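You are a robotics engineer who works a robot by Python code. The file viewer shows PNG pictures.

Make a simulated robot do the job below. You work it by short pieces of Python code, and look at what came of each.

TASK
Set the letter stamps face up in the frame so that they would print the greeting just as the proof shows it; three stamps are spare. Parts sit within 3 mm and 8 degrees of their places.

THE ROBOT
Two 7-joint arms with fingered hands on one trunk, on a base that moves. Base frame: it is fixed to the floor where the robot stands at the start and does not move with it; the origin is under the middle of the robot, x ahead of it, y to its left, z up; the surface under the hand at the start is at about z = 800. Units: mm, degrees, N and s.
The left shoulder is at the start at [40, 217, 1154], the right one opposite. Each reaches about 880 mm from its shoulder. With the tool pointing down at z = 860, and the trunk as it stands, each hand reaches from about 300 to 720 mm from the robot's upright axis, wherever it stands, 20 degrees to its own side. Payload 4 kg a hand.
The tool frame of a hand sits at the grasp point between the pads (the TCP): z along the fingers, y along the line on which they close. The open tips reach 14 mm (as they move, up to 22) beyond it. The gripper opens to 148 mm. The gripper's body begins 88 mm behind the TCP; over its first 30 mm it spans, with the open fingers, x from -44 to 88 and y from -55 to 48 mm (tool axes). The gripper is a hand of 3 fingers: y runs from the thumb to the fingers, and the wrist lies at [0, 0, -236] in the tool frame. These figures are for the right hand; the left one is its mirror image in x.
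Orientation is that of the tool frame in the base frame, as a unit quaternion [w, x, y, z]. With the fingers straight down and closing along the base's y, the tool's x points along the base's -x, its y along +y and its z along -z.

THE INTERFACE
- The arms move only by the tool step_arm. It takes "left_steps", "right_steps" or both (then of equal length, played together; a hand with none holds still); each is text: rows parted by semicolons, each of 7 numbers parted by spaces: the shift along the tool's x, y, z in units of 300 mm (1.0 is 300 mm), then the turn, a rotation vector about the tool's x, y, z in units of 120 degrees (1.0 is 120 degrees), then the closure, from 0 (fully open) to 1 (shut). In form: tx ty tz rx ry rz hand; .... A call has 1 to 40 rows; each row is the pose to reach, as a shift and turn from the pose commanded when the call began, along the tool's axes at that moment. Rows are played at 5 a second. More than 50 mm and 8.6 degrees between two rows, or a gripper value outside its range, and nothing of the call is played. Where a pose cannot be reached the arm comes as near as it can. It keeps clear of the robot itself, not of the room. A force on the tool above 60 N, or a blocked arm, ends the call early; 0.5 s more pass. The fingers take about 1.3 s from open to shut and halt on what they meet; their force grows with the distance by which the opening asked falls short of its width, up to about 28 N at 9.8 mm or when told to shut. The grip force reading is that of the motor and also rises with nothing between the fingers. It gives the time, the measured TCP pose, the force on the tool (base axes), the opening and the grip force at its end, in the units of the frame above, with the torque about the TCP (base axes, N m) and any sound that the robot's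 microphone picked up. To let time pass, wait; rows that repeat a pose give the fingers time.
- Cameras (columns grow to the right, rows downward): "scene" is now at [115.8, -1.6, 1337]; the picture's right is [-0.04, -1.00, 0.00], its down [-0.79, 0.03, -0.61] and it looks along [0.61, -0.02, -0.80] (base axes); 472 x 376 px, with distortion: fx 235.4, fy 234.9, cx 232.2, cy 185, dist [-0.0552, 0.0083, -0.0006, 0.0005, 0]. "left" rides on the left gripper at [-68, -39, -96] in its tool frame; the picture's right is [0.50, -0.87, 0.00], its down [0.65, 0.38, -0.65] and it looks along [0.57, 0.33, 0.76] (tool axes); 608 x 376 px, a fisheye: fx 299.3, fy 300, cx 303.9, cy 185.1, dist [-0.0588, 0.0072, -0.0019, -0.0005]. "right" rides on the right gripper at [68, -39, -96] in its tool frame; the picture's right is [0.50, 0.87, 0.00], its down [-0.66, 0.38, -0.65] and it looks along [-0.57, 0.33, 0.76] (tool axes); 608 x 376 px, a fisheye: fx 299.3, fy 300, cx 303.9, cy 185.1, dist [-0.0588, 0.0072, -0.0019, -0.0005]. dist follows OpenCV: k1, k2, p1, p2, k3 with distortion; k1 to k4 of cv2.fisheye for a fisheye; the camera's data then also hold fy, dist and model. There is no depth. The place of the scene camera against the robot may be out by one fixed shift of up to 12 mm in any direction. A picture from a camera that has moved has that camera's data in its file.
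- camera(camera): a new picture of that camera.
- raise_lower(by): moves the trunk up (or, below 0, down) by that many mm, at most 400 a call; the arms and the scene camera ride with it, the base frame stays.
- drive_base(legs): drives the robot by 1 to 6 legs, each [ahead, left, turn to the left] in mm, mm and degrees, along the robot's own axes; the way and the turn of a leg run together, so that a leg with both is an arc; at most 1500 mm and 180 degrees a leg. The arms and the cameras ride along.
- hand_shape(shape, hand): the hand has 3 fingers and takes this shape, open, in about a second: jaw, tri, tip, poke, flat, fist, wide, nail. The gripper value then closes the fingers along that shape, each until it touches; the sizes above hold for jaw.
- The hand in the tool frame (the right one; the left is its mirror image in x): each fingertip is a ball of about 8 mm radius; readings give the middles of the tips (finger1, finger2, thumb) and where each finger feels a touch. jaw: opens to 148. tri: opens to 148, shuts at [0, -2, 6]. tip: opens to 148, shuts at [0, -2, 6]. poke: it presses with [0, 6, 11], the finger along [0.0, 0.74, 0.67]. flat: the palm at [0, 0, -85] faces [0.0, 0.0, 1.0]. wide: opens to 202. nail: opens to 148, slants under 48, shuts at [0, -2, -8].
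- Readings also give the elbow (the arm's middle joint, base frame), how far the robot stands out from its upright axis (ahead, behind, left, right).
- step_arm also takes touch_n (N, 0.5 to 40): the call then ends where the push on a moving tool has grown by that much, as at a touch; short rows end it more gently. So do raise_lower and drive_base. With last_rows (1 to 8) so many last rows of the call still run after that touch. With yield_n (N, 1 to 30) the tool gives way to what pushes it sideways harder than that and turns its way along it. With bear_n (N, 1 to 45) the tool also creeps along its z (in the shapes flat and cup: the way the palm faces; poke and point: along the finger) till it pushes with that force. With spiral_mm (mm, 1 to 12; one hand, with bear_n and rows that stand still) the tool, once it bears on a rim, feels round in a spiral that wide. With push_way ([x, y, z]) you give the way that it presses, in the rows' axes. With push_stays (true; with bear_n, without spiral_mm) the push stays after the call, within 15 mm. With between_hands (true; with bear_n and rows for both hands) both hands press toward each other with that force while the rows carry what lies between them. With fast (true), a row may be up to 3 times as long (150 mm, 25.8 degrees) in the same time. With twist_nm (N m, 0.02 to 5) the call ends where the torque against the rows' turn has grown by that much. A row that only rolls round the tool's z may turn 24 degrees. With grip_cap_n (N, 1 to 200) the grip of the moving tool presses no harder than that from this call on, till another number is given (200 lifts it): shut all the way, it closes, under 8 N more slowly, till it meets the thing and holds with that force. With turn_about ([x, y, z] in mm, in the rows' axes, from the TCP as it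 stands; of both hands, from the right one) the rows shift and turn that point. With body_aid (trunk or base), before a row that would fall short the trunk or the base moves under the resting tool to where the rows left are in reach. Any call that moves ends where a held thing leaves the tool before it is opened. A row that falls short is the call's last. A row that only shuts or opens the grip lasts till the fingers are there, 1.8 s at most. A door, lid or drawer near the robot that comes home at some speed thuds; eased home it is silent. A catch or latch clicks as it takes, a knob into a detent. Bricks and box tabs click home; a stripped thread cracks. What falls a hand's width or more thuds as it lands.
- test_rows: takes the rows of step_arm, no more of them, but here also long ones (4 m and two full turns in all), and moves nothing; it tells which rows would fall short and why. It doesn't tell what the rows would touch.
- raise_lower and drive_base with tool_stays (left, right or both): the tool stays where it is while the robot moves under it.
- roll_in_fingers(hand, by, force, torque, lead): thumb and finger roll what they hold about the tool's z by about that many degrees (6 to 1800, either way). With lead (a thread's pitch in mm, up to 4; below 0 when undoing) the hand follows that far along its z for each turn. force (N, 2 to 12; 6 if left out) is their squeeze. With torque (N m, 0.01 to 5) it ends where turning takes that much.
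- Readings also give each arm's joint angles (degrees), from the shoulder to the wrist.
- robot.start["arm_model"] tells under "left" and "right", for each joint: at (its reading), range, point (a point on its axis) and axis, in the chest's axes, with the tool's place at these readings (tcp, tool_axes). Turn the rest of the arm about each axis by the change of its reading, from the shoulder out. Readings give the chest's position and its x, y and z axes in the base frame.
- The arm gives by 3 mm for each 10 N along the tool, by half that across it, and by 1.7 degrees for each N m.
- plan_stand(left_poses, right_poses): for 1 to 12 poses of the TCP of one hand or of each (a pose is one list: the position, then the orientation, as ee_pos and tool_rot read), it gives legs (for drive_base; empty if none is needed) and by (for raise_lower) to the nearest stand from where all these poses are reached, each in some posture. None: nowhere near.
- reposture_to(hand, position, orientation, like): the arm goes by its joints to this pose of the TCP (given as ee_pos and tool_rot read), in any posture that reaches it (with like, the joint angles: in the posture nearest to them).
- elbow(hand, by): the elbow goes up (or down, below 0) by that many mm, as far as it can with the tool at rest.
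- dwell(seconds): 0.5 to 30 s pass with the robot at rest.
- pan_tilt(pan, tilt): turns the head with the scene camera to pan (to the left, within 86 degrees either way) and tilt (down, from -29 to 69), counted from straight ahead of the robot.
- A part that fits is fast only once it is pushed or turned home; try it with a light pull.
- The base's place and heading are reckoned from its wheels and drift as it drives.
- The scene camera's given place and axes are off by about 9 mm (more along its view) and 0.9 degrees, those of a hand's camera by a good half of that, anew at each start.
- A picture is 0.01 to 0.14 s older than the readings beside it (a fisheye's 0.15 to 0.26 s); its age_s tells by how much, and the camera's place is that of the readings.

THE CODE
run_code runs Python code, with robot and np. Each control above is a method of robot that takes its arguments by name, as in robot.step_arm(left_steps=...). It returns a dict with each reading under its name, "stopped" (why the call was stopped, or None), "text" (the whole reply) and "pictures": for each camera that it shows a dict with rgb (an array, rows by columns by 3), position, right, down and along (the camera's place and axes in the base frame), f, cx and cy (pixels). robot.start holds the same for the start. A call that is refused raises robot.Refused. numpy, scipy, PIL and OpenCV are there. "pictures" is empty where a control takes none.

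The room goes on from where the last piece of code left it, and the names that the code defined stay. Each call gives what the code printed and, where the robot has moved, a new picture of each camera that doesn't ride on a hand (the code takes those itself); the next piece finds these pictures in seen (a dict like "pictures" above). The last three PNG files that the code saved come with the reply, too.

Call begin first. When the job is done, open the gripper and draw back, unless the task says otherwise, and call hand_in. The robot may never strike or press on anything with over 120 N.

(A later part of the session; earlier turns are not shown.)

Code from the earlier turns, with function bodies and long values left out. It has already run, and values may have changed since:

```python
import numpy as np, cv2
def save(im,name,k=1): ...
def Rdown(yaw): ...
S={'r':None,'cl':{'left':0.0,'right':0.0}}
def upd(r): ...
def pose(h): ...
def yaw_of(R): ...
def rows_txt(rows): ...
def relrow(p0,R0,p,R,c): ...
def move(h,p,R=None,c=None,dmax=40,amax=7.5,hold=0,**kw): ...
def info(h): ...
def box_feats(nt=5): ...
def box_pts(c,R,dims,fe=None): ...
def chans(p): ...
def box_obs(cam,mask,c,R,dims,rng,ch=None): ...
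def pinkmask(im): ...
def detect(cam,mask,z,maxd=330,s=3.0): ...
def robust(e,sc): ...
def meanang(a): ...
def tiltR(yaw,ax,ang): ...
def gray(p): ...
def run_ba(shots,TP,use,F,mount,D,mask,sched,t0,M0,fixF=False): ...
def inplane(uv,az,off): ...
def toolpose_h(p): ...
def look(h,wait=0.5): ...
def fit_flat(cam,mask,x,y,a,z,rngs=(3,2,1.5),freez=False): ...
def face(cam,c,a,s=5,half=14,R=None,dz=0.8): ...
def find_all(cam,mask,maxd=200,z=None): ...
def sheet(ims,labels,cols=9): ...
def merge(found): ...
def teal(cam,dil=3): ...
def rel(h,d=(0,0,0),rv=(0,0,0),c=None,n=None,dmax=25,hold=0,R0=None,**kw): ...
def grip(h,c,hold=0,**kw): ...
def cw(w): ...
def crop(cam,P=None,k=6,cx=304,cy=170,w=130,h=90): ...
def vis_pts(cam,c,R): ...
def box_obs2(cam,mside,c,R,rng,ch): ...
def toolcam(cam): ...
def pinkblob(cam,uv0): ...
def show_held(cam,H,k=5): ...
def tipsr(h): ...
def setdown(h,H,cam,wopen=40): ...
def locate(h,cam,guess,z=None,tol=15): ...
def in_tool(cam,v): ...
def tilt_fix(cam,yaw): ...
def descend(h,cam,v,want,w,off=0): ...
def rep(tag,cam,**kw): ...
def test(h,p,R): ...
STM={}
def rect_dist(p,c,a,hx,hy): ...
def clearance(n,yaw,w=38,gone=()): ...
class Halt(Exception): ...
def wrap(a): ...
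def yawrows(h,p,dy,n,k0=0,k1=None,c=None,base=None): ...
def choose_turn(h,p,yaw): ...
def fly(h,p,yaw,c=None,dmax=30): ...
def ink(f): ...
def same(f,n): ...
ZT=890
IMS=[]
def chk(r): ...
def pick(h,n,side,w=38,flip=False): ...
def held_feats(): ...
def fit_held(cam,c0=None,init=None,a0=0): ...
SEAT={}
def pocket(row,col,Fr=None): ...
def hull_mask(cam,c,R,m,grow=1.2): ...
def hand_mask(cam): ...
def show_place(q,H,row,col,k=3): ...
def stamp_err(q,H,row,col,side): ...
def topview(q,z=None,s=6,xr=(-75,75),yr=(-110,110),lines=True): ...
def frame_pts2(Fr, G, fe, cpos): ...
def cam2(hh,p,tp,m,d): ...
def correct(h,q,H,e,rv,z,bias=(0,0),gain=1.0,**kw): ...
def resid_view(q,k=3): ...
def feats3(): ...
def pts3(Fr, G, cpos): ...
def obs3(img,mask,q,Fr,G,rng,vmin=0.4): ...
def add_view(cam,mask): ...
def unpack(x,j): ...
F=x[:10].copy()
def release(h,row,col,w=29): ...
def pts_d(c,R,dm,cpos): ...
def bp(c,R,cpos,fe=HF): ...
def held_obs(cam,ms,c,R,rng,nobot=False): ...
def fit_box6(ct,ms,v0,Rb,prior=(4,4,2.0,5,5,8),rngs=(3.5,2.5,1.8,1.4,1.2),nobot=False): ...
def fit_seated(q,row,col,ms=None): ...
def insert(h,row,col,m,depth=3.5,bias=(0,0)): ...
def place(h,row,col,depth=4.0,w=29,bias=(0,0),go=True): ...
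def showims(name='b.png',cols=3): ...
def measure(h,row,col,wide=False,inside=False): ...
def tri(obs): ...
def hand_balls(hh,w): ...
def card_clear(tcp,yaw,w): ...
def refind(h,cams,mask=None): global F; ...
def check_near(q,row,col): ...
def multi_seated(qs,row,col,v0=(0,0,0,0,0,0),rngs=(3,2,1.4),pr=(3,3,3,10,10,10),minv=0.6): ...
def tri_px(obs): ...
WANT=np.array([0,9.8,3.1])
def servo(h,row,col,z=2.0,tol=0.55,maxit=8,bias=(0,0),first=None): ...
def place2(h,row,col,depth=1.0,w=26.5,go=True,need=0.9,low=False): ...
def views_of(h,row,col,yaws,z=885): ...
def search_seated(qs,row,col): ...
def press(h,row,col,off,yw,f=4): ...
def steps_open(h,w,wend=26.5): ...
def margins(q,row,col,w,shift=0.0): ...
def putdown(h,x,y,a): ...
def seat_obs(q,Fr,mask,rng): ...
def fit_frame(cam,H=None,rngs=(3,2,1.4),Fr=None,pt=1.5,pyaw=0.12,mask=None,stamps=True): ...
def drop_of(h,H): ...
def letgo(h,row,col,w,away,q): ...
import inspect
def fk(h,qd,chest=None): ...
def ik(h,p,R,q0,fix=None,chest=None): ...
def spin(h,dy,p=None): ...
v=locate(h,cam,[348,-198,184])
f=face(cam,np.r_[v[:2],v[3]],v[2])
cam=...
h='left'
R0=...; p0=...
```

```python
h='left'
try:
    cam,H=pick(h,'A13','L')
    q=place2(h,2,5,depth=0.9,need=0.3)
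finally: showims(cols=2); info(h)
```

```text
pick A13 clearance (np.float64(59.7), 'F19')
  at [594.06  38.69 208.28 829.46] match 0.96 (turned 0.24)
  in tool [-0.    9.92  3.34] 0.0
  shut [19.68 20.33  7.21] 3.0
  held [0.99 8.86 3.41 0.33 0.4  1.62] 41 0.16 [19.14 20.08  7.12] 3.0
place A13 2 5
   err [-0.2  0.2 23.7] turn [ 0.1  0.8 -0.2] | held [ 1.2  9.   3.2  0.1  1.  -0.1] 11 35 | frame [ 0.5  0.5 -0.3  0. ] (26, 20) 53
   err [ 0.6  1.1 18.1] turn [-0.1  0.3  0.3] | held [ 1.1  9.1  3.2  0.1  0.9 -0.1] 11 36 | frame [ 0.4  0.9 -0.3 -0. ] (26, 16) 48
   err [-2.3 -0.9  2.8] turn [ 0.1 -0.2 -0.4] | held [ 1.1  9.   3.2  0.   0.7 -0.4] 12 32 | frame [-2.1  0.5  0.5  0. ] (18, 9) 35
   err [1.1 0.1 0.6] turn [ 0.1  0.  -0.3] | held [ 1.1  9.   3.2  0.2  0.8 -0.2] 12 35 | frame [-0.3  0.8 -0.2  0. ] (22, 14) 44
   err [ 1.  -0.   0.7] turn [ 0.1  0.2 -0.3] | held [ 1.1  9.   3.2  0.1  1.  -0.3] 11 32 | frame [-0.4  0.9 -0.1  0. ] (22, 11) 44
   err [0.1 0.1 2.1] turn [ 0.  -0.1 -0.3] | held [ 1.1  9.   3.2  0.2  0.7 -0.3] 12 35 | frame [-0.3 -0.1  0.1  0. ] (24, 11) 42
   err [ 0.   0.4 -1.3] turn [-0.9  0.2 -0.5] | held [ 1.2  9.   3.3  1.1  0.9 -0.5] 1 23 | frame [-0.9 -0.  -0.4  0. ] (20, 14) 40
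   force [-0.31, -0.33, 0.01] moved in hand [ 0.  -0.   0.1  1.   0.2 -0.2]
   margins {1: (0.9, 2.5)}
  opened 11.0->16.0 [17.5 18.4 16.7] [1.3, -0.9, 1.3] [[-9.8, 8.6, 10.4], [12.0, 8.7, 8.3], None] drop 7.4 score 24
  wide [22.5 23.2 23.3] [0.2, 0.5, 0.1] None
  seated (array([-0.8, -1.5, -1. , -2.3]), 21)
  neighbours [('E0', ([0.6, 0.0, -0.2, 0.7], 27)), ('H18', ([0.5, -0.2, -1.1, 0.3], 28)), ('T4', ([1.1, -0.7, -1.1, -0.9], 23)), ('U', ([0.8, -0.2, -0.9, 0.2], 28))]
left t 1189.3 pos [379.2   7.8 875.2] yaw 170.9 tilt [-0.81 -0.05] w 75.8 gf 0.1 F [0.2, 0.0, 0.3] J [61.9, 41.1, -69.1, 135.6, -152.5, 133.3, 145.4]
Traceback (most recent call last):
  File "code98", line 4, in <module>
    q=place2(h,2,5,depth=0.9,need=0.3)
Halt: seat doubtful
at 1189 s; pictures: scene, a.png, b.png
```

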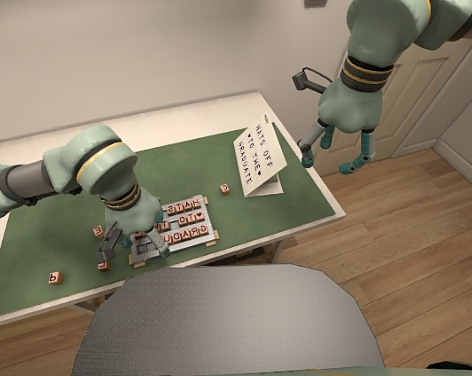

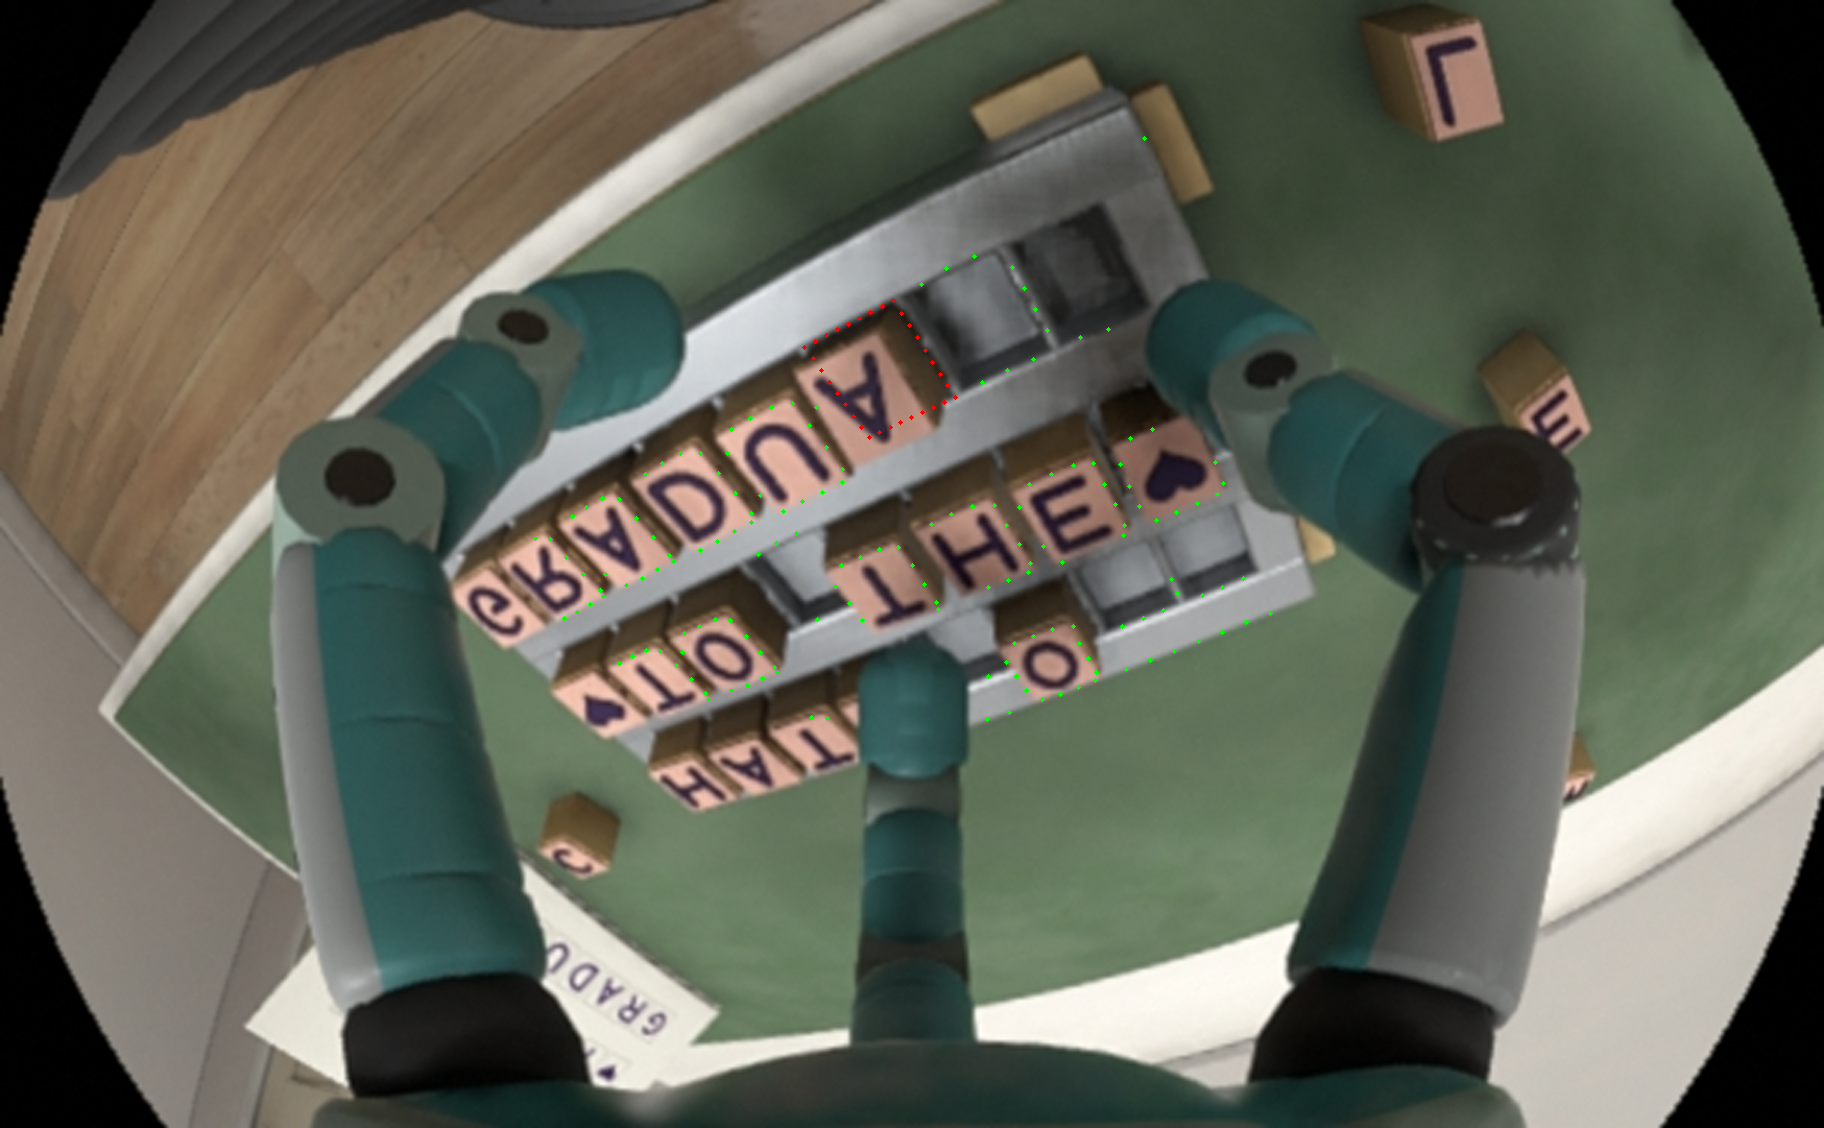

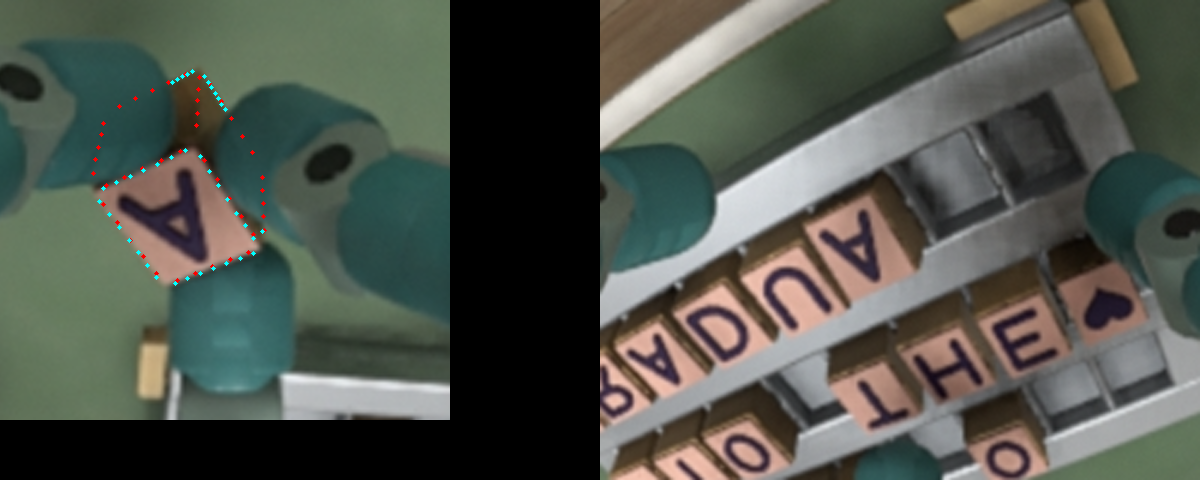

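```python
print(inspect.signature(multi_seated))
rel(h,[0,0,ZT-pose(h)[0][2]])
qs=[q for q in views_of(h,2,5,[160,80,0])]
for q in qs: print(q['fit']['d'],q['fit']['n'],q['fit']['tot'],q['fit']['nf'],fit_seated(q,2,5))
for rc in [(2,5),(2,4),(2,3),(1,4),(1,5),(1,6),(1,7),(0,5)]:
    print(rc,SEAT[rc],multi_seated(qs,*rc))
print(search_seated(qs,2,5))
for q in qs: IMS.append(cv2.resize(q['rgb'][30:260,160:460],None,fx=2.4,fy=2.4,interpolation=cv2.INTER_CUBIC))
IMS.append(cv2.resize((qs[0]['rgb']*(1-0.6*qs[0]['fit']['mask'][...,None])).astype(np.uint8),None,fx=1.18,fy=1.18))
showims(cols=2); info(h)
```

```text
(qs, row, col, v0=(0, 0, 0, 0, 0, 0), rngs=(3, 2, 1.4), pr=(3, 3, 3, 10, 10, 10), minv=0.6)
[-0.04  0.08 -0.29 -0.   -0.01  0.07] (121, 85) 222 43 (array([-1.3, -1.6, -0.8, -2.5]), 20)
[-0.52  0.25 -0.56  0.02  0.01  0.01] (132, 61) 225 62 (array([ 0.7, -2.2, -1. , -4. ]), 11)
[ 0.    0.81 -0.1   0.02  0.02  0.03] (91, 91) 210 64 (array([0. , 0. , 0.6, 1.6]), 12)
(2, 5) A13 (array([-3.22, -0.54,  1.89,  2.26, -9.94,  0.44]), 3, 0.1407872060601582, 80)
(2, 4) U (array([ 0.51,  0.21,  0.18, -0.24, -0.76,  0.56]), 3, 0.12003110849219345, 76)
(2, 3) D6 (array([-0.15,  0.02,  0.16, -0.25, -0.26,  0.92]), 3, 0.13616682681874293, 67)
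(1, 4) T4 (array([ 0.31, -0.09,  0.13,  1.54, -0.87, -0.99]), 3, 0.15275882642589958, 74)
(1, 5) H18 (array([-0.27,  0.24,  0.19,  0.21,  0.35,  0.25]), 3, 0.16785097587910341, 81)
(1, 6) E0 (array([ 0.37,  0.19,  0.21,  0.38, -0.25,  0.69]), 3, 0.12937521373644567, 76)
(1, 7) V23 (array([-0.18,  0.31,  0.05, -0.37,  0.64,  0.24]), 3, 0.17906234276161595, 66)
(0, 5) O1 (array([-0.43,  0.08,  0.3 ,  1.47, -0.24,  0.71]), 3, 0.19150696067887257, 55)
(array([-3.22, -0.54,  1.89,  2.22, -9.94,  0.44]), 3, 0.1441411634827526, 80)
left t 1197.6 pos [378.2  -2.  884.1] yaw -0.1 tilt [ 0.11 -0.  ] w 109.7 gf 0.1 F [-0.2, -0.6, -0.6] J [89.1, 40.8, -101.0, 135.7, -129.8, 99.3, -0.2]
at 1198 s; pictures: scene, b.png
```

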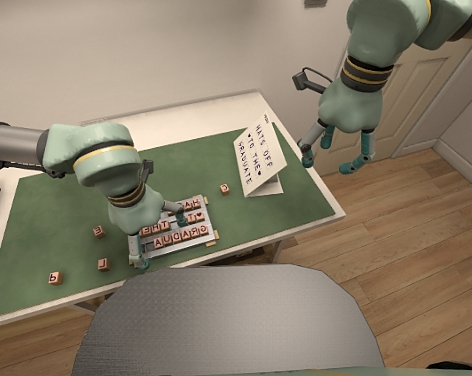

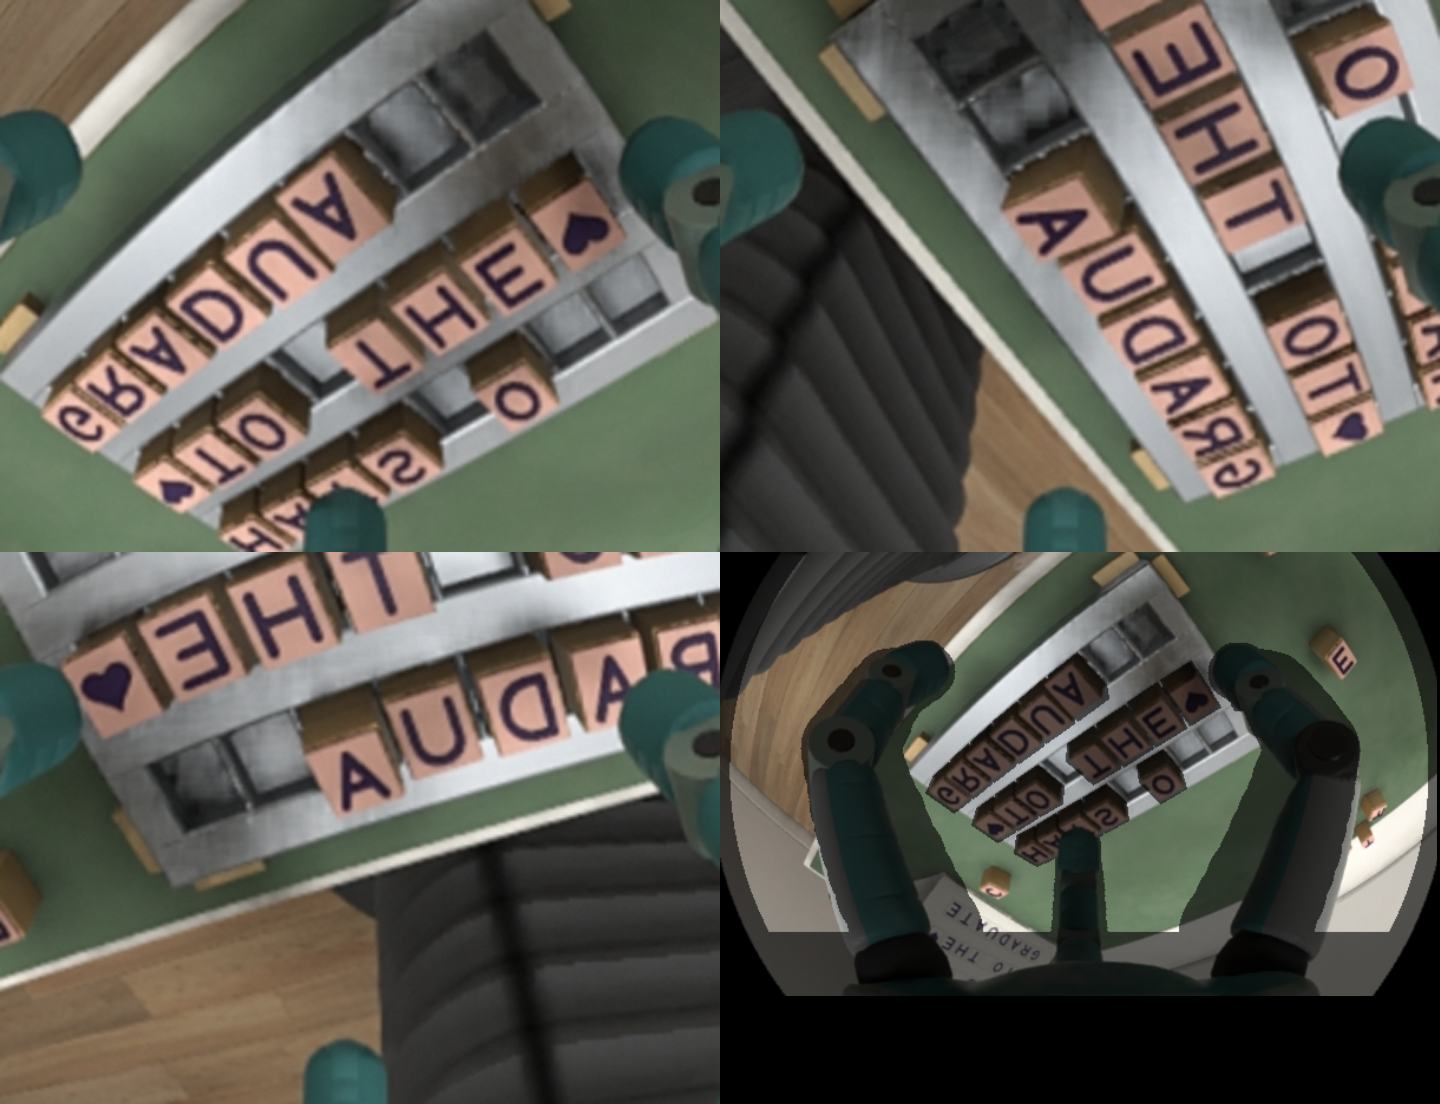

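```python
q=press(h,2,5,(-2.0,0),F[3]+90)
save(cv2.resize(q['rgb'][30:260,160:460],None,fx=3,fy=3,interpolation=cv2.INTER_CUBIC),'a.png'); info(h)
```

```text
[ 0.02 -0.27  0.29  0.01  0.   -0.04] (86, 47) [7.57 7.99 9.3 ]
STOPPED: stopped in row 19 (left hand): the force on the tool changed by as much as was asked; the commanded pose now lies on the row's line, as far along as the tool got
[0.1, 0.1, 0.4] None
pressed at [-2.36 -0.43 30.03] [-0.07, 0.06, 0.55]
  seated (array([-0. , -0.6, -0.7,  1.1]), 27)
  neighbours [('E0', ([0.2, -0.3, -1.0, 0.2], 28)), ('H18', ([-0.5, -0.3, -0.7, 0.2], 28)), ('T4', ([-0.1, -0.9, -1.1, -1.3], 25)), ('U', ([0.4, -0.1, -0.2, 0.6], 28))]
left t 1211.1 pos [376.9  -0.9 882.1] yaw 80.9 tilt [ 0.4  -0.11] w 97.7 gf 0.1 F [0.8, 0.6, -0.1] J [76.7, 41.4, -86.1, 136.2, -139.2, 114.9, 71.5]
at 1211 s; pictures: scene, a.png
```

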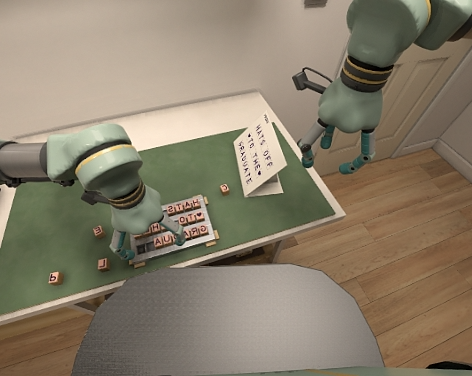

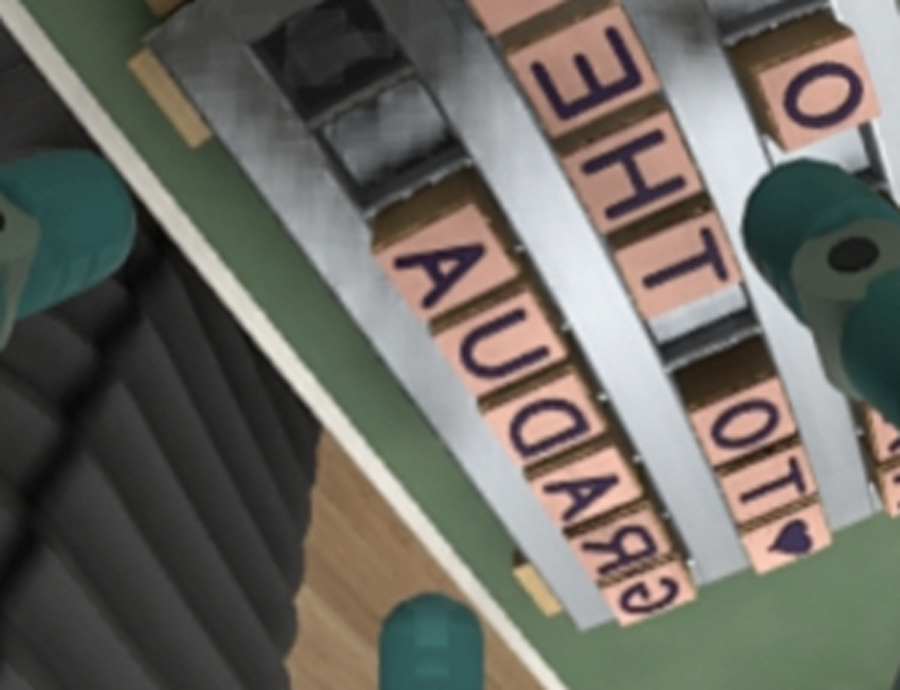

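```python
rel(h,[0,0,ZT-pose(h)[0][2]],c=cw(56))
try:
    cam,H=pick(h,'T12','L')
    q=place2(h,2,6,depth=0.9,need=0.3)
finally: showims(cols=2); info(h)
```

```text
pick T12 clearance (np.float64(7.0), 'F16')
  at [724.3   87.34 362.29 830.31] match 0.94 (turned 0.50)
  in tool [0.34 9.77 3.12] -0.0
  shut [19.01 18.86  5.5 ] 3.1
  held [-0.33  9.42  3.95 -0.19 -0.87  1.21] 40 0.22 [19.82 18.15  6.5 ] 2.9
place T12 2 6
   err [ 1.7  2.2 23.1] turn [-1.1 -0.2 -1.4] | held [ 0.2  9.9  4.   1.   0.  -1.4] 13 35 | frame [-0.5  1.5  0.3 -0. ] (21, 12) 37
   err [-1.  -0.3 18.5] turn [ 0.5 -1.3  1.4] | held [ 0.3  9.8  3.9  0.3 -1.3  0.2] 12 35 | frame [-0.2  1.5  0.2  0. ] (16, 12) 36
   err [ 0.1 -1.1  1.7] turn [ 0.7  0.2 -2.4] | held [ 0.5  9.7  3.9  0.1 -0.5 -2.5] 12 32 | frame [-1.5  1.4 -0.1  0. ] (21, 9) 35
   err [ 0.1 -0.2  2. ] turn [-1.2  0.5 -0.4] | held [ 0.3  9.7  3.9  1.6 -0.7 -2.1] 13 33 | frame [-0.4  0.9 -0.6  0. ] (24, 8) 35
   err [ 1.   0.2 -1.7] turn [-1.2  0.4  1.2] | held [ 0.5  9.5  4.   1.5 -0.8 -0.4] 1 19 | frame [-0.1  0.5  0.2  0. ] (25, 10) 36
   force [0.19, -0.39, 0.03] moved in hand [ 0.1 -0.2  0.1 -0.1 -0.1  1.6]
   margins {1: (0.5, 3.4)}
   err [-1.3  0.8  0.3] turn [-1.1  0.3  1.2] | held [ 0.5  9.5  4.1  1.5 -0.9 -0.5] 1 19 | frame [-1.9  1.2 -0.2  0. ] (21, 8) 39
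   margins {1: (3.8, 5.4)}
   err [ 0.   0.8 -1.6] turn [-0.8  0.5  0.8] | held [ 0.7  9.4  4.1  1.2 -0.6 -0.9] 0 20 | frame [-1.6  0.5 -0.2 -0. ] (28, 12) 42
   margins {1: (1.6, 3.6)}
  opened 10.6->15.6 [15.5 22.9  8.6] [-1.6, -0.1, 0.7] [[-8.9, 5.7, 7.1], [13.9, 10.2, 4.8], None] drop None score 0
  opened 10.6->19.6 [17.2 22.9 11.5] [-0.3, -0.2, -0.4] [[-9.3, 7.9, 6.6], [18.8, 10.8, 5.1], None] drop None score 0
  opened 10.6->23.6 [20.  23.4 19.7] [-0.4, 0.3, 1.0] [None, [28.5, 14.2, 7.7], None] drop None score 0
  opened 10.6->27.6 [21.5 25.6 21. ] [-2.5, 1.0, 1.5] [None, [29.6, 13.6, 7.5], None] drop 6.4 score 29
  wide [23.9 28.5 25.4] [-3.2, 1.7, -0.6] [None, [34.0, 13.2, 10.0], None]
  wider [26.2 29.4 26.8] [None, [33.7, 14.1, 10.3], None]
  seated (array([ 0.1, -0. , -0.8, -0.1]), 28)
  neighbours [('E0', None), ('V23', ([0.3, 0.3, -0.6, 0.2], 27)), ('H18', ([0.5, -0.6, -1.2, -0.5], 27)), ('A13', ([0.4, -0.7, -1.1, 1.2], 28))]
left t 1249.6 pos [383.3  28.4 889.4] yaw 169.2 tilt [ 0.77 -0.42] w 61.4 gf 2.8 F [-0.5, -0.6, -0.6] J [66.2, 45.8, -71.8, 139.0, -147.7, 128.8, 146.9]
at 1250 s; pictures: scene, b.png
```

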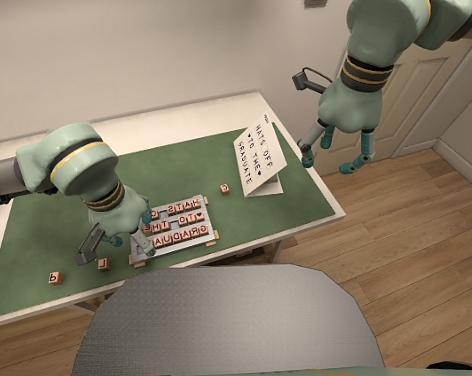

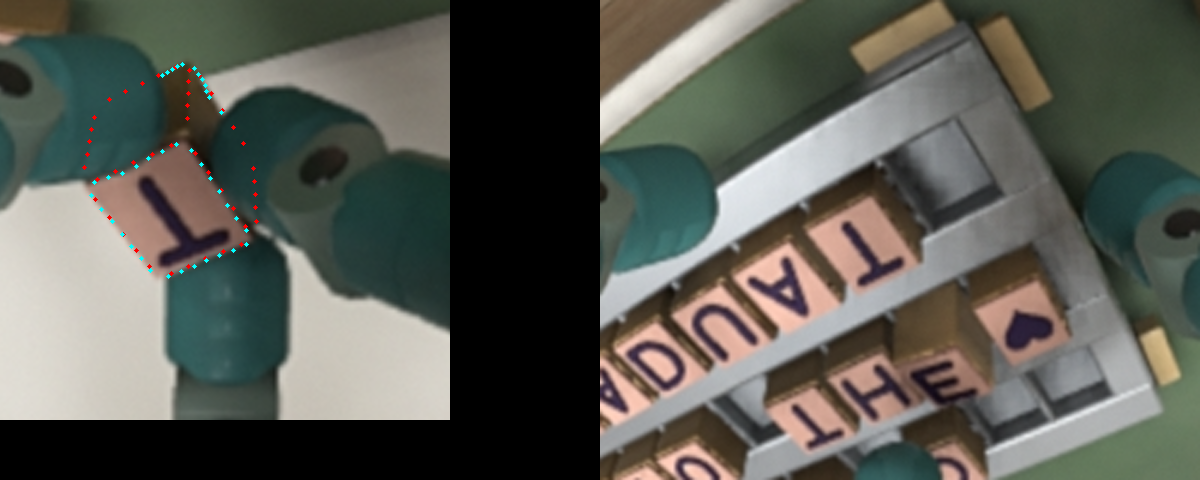

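```python
qs=views_of(h,1,6,[160,80,0],z=890)
for q in qs: print(q['fit']['d'],q['fit']['n'],q['fit']['tot'],q['fit']['nf'])
for rc in [(2,6),(2,5),(1,5),(1,7),(0,5)]:
    print(rc,SEAT[rc],multi_seated(qs,*rc))
res_=[]
for ty in (10,15,20,25,30):
    for tx in (-6,0,6):
        for dz in (0,2.5):
            v0=[0.36*ty,-0.33*tx,0.12*abs(ty)+dz,tx,ty,0]; r=multi_seated(qs,1,6,v0=v0,rngs=(4,2.5,1.4))
            if r: res_.append(r)
res_.sort(key=lambda r:-r[3]); print(res_[:4])
for q in qs: IMS.append(cv2.resize(q['rgb'][50:230,200:420],None,fx=3.5,fy=3.5,interpolation=cv2.INTER_CUBIC))
showims(cols=2); info(h)
```

```text
[ 0.17  0.39 -0.45  0.    0.    0.05] (121, 85) 221 47
[-0.51  0.36  0.45  0.02  0.01 -0.13] (137, 88) 233 53
[ 0.03  0.89  0.21  0.02  0.01 -0.01] (103, 113) 239 64
(2, 6) T12 (array([-0.3 ,  0.15, -0.2 ,  0.79, -0.61, -0.35]), 3, 0.08420949106543257, 83)
(2, 5) A13 (array([-0.14, -0.22, -0.15,  1.2 , -0.6 ,  0.89]), 3, 0.08724556374586037, 84)
(1, 5) H18 (array([-0.28, -0.15, -0.33,  0.73,  0.19, -0.1 ]), 3, 0.1416087343059656, 74)
(1, 7) V23 (array([-0.12,  0.32, -0.28, -0.14, -0.46,  0.32]), 3, 0.14414963460580432, 84)
(0, 5) O1 (array([-0.14,  0.01, -0.11,  1.23,  0.44,  0.29]), 3, 0.1600484621490112, 82)
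[(array([ 3.72, -2.77,  2.8 ,  8.22, 10.93, -0.32]), 3, 0.14538428337001041, 62), (array([ 3.72, -2.77,  2.8 ,  8.22, 10.94, -0.34]), 3, 0.1495671509298915, 62), (array([ 3.72, -2.77,  2.8 ,  8.23, 10.94, -0.34]), 3, 0.14849426732127186, 62), (array([ 3.72, -2.77,  2.8 ,  8.23, 10.94, -0.34]), 3, 0.14824218905915038, 62)]
left t 1257.5 pos [420.   13.7 890.3] yaw -0.1 tilt [-0.11  0.  ] w 106.1 gf 0.2 F [-0.1, -0.4, 0.7] J [91.1, 46.0, -101.3, 130.0, -126.2, 97.7, -10.8]
at 1257 s; pictures: scene, b.png
```

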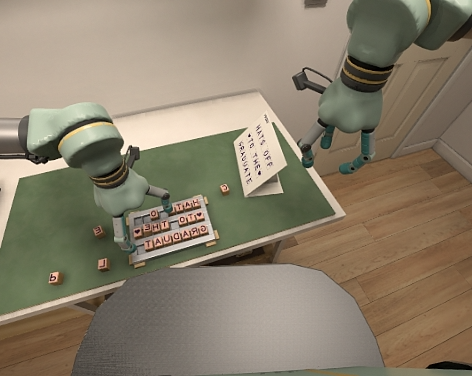

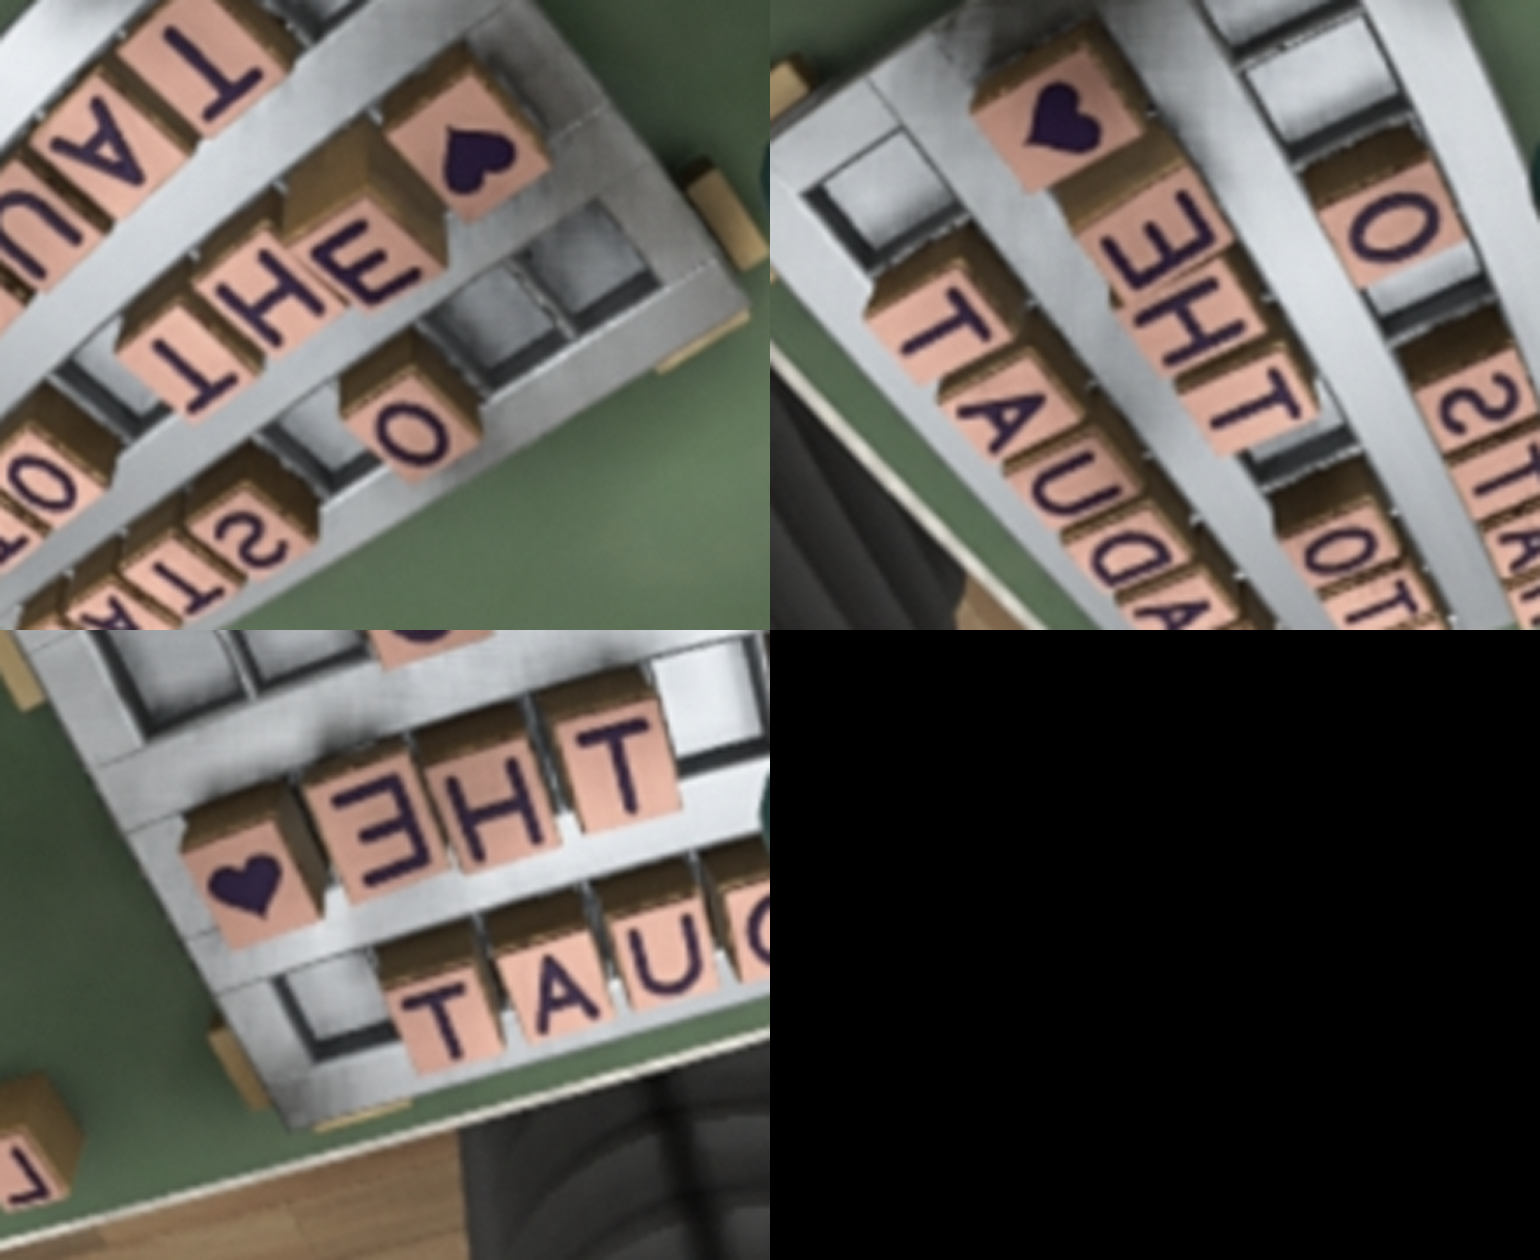

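```python
q=press(h,1,6,(1.0,-1.0),F[3]+105)
save(cv2.resize(q['rgb'][30:260,160:460],None,fx=3,fy=3,interpolation=cv2.INTER_CUBIC),'a.png'); info(h)
```

```text
[ 0.3   0.63  0.29  0.03 -0.01 -0.02] (49, 21) [9.1  9.38 9.83]
[-0.9, -0.7, 3.0] [[-5.5, 5.0, 14.3], [4.8, 4.5, 13.1], [-3.2, -10.8, 14.5]]
pressed at [ 1.68 -0.8  29.83] [-0.33, -0.23, 3.19]
  seated (array([ 0.4, -0.4, -0.2,  0.5]), 27)
  neighbours [('V23', ([-0.1, 0.0, -0.8, -0.1], 28)), ('H18', ([-0.1, 0.5, 0.6, 0.1], 28)), ('O1', ([-0.5, -0.8, -1.1, 0.2], 27)), ('A13', ([-0.3, -0.7, -1.0, 1.0], 28)), ('T12', ([-0.6, -0.4, -1.2, -0.9], 28))]
left t 1270.9 pos [421.5  12.1 880.2] yaw 95.8 tilt [0.24 0.09] w 98.6 gf 0.1 F [0.5, -0.1, -0.3] J [76.7, 45.8, -84.8, 129.4, -137.5, 113.4, 76.3]
at 1271 s; pictures: scene, a.png
```

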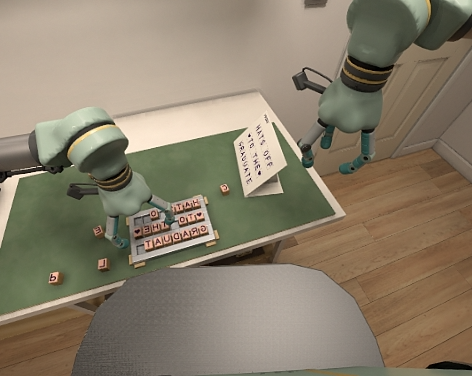

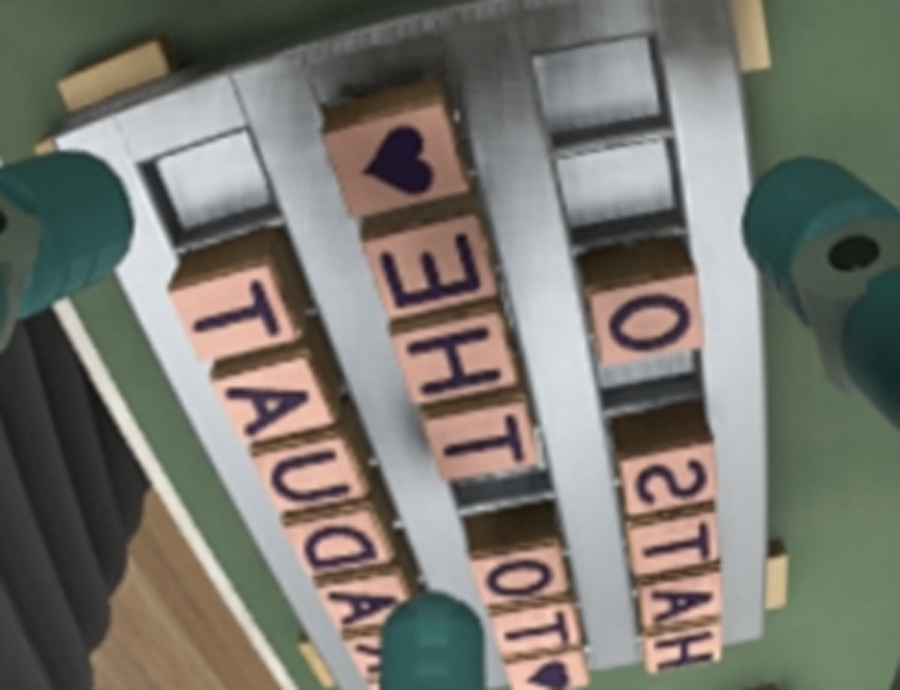

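```python
rel(h,[0,0,ZT-pose(h)[0][2]],c=cw(56))
try:
    cam,H=pick(h,'F19','L')
    q=place2(h,0,6,depth=0.9,need=0.3)
finally: showims(cols=2); info(h)
```

```text
pick F19 clearance (np.float64(34.6), 'F16')
  at [676.09 109.22  61.32 829.59] match 0.98 (turned -0.26)
  in tool [-0.12 10.1   3.01] -0.1
  shut [19.23 18.92  6.13] 2.8
  held [ 0.28 10.08  2.02  3.68 -0.63 -0.12] 41 0.11 [19.32 18.92  6.13] 2.5
place F19 0 6
   err [-0.1 -0.8 23.7] turn [-2.9  1.5 -0.3] | held [-0.2 10.1  1.9  3.3  0.8 -0.1] 13 37 | frame [-0.5  1.3 -0.1 -0. ] (82, 66) 167
   err [ 0.3  1.1 17.2] turn [-0.6  0.5  0.6] | held [-0.3 10.2  2.   3.4  1.2  0.3] 15 39 | frame [0.3 0.4 0.5 0.1] (83, 56) 153
   err [-0.3  0.   1.9] turn [-0.9 -0.  -0.9] | held [-0.1 10.   1.9  4.1  0.9 -1.2] 14 35 | frame [-0.6  0.2  0.2  0. ] (70, 45) 134
   err [-0.  -0.  -1.3] turn [-0.2 -1.1 -0.5] | held [ 0.2 10.   2.   3.3  0.  -0.3] 1 24 | frame [-0.5  0.8  0.1  0.1] (74, 39) 128
   force [-0.02, -0.04, -0.08] moved in hand [ 0.3  0.   0.1 -0.8 -0.8  0.9]
   margins {-1: (0.8, 1.8)}
  opened 11.9->16.9 [19.  19.3 15.4] [0.5, -1.1, 1.0] [[-11.0, 9.0, 7.8], [10.6, 8.4, 7.1], None] drop 7.6 score 24
  wide [22.  21.6 23. ] [-0.4, 0.3, -0.4] None
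  seated (array([0.1, 0.2, 0.1, 0.3]), 28)
  neighbours [('E0', ([-0.2, -0.5, -0.6, 0.1], 28)), ('V23', ([-0.2, 0.3, -0.7, 0.4], 28)), ('H18', ([-0.5, -0.1, -0.5, 0.3], 16)), ('O1', ([0.3, -0.6, -1.1, 0.1], 28))]
left t 1303.5 pos [459.8  15.7 890.8] yaw 171.2 tilt [-1.51 -3.21] w 59.2 gf 3.1 F [0.6, 0.2, -0.1] J [66.9, 48.0, -68.7, 122.7, -141.5, 121.1, 135.2]
at 1303 s; pictures: scene, b.png
```

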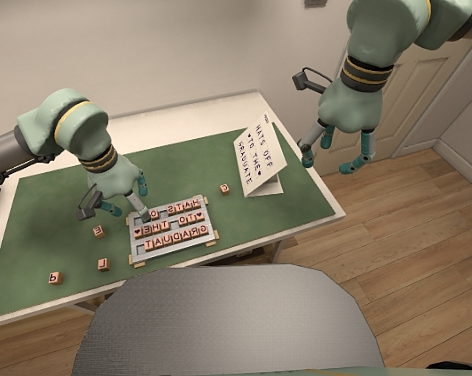

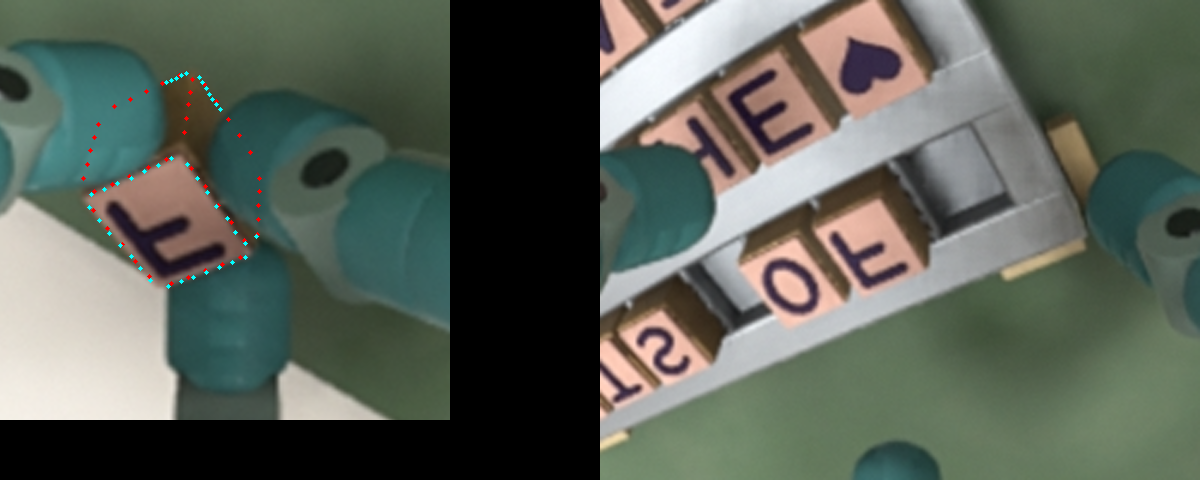

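```python
try:
    cam,H=pick(h,'F16','L')
    q=place2(h,0,7,depth=0.9,need=0.3)
finally: showims(cols=2); info(h)
```

```text
pick F16 clearance (99, None)
  at [713.24  51.35 322.68 828.81] match 0.95 (turned -0.20)
  in tool [ 0.32 10.46  2.83] -0.1
  shut [20.32 17.8   6.93] 3.1
  held [-0.81  9.52  2.57  0.61  1.58 -2.31] 41 0.08 [20.81 18.61  7.68] 3.1
place F16 0 7
   err [-0.1  1.3 24.4] turn [-0.5  2.  -1.2] | held [-0.9 10.   2.5  0.8  2.  -0.9] 14 38 | frame [ 0.2  0.3 -0.4  0. ] (72, 55) 139
   err [ 1.5 -0.5 17.6] turn [-1.   0.3 -4. ] | held [-0.2 10.3  2.5  1.7  1.9 -4.9] 15 42 | frame [-0.5  0.6 -0.8  0. ] (81, 47) 135
   err [ 0.5  1.1 17.1] turn [-1.2 -0.6  2.1] | held [-0.6 10.   2.5  2.8  1.3 -3.1] 14 41 | frame [-0.2  0.6  0.9 -0. ] (76, 46) 131
   err [-0.1 -0.3  2.4] turn [ 0.1 -0.2  2.2] | held [-0.9  9.9  2.5  2.3  1.2 -1.6] 15 36 | frame [-0.5  0.7  0.6  0.1] (63, 37) 110
   err [0.  0.3 1.6] turn [-0.2 -0.6  0.6] | held [-0.9  9.9  2.5  2.6  0.9 -1.8] 15 37 | frame [-0.7  0.9  0.4  0. ] (64, 37) 112
   err [-0.2 -0.  -0.8] turn [-0.  -0.7  1.1] | held [-1.   9.8  2.5  2.4  0.9 -1.3] 0 20 | frame [-0.6  0.2  1.   0. ] (61, 38) 110
   force [0.09, 0.26, -0.07] moved in hand [-0.1 -0.1  0.  -0.2 -0.   0.5]
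   margins {-1: (1.0, 3.0)}
  opened 11.8->16.8 [19.  18.5 16.7] [-1.7, 0.0, 3.0] [[-11.4, 9.1, 9.4], [11.5, 8.3, 8.7], None] drop None score 0
  wide [23.7 23.2 22.7] [-0.2, -0.1, -0.2] None
  seated (array([ 0.4, -0.2, -0.2,  0.9]), 28)
  neighbours [('E0', ([-0.4, -0.3, -0.0, 0.1], 12)), ('V23', ([-0.3, 0.2, -0.6, 0.2], 28)), ('F19', ([0.0, 0.2, 0.3, 0.1], 28))]
left t 1335.2 pos [464.5  37.2 890.1] yaw 168.6 tilt [-2.04 -1.98] w 60.6 gf 3.1 F [-0.2, -0.6, -0.2] J [68.2, 51.3, -70.6, 122.7, -139.0, 119.1, 131.4]
at 1335 s; pictures: scene, b.png
```

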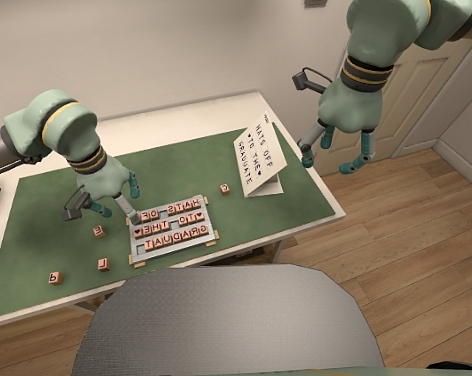

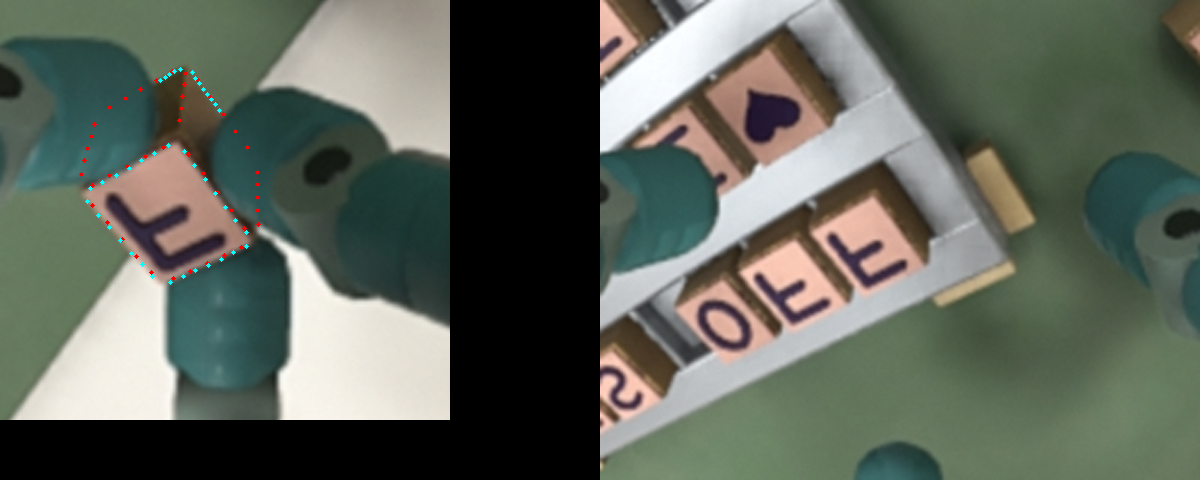

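```python
h='left'
p0,R0=pose(h); chk(move(h,[p0[0],p0[1]+20,1000],168,dmax=30)); fly(h,[520,380,1020],110); info(h)
h='right'; p0,R0=pose(h)
s=STM['E3']; t1=np.array([s['x'],s['y'],830.2])-Rdown(189)@WANT; t2=pocket(2,7)-Rdown(171)@np.array([0,10,25.4])
way=[([400,-100,1000],171),([t1[0],t1[1],890],189),(t1,189),([t1[0],t1[1],890],189),(t2+[0,0,40],171),(t2,171)]
print(robot.test_rows(right_steps=rows_txt([relrow(p0,R0,np.array(p,float),Rdown(y),0.8) for p,y in way]))['text'])
q=np.array([93.4,-10.5,-101.7,96.8,-115.8,93.8,-27.3])
for p,y in way[1:]:
    qq,e=ik('right',np.array(p,float),Rdown(y),q,(2,-101)); print(np.round(qq),round(e,2))
```

```text
left t 1339.4 pos [ 519.8  380.3 1017. ] yaw 109.8 tilt [ 0.03 -0.16] w 55.6 gf 0.0 F [-0.4, -0.1, -0.2] J [90.4, 94.4, -74.8, 104.8, -134.7, 132.5, 6.6]
right hand would fall short: row 2, 3, 4, 5 (row 2: joint 2 at its end (1 is at the shoulder); short by 90.0 mm and 6.0 degrees; another posture of the arm reaches the last pose; with body_aid the robot looks for a place from which the rows are in reach)
right fingertips at the last pose, as now bent (base frame): [[413.0, 29.0, 845.0], [352.0, 39.0, 844.0], [391.0, 87.0, 845.0]]
[  87.  -44. -101.   33. -115.  100.  -78.] 0.0
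[  76.  -46. -101.   25. -123.   97.  -81.] 0.0
[  87.  -44. -101.   33. -115.  100.  -78.] 0.0
[  92.  -20. -101.   85. -116.   94.  -29.] 0.0
[  84.  -20. -101.   84. -124.   97.  -30.] 0.0
at 1339 s; pictures: scene
```

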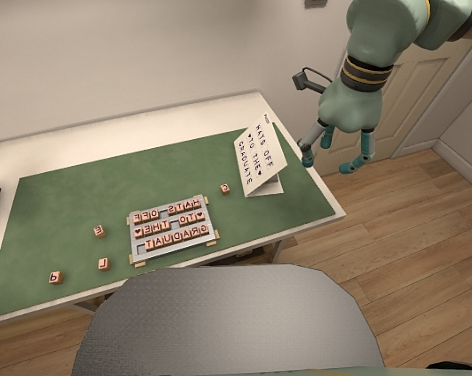

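```python
r=upd(robot.pan_tilt(pan=65,tilt=35))
s=robot.camera(camera='scene')['pictures']['scene']; save(s['rgb'],'a.png',2); print(S['r']['left_elbow'],S['r']['right_elbow'],S['r']['stands out'])
r=upd(robot.pan_tilt(pan=-2,tilt=52.4))
```

```text
[285.0, 515.0, 1180.8] [84.1, -534.8, 1275.7] [498.0, 276.0, 669.0, 518.0]
at 1343 s; pictures: scene, a.png
```

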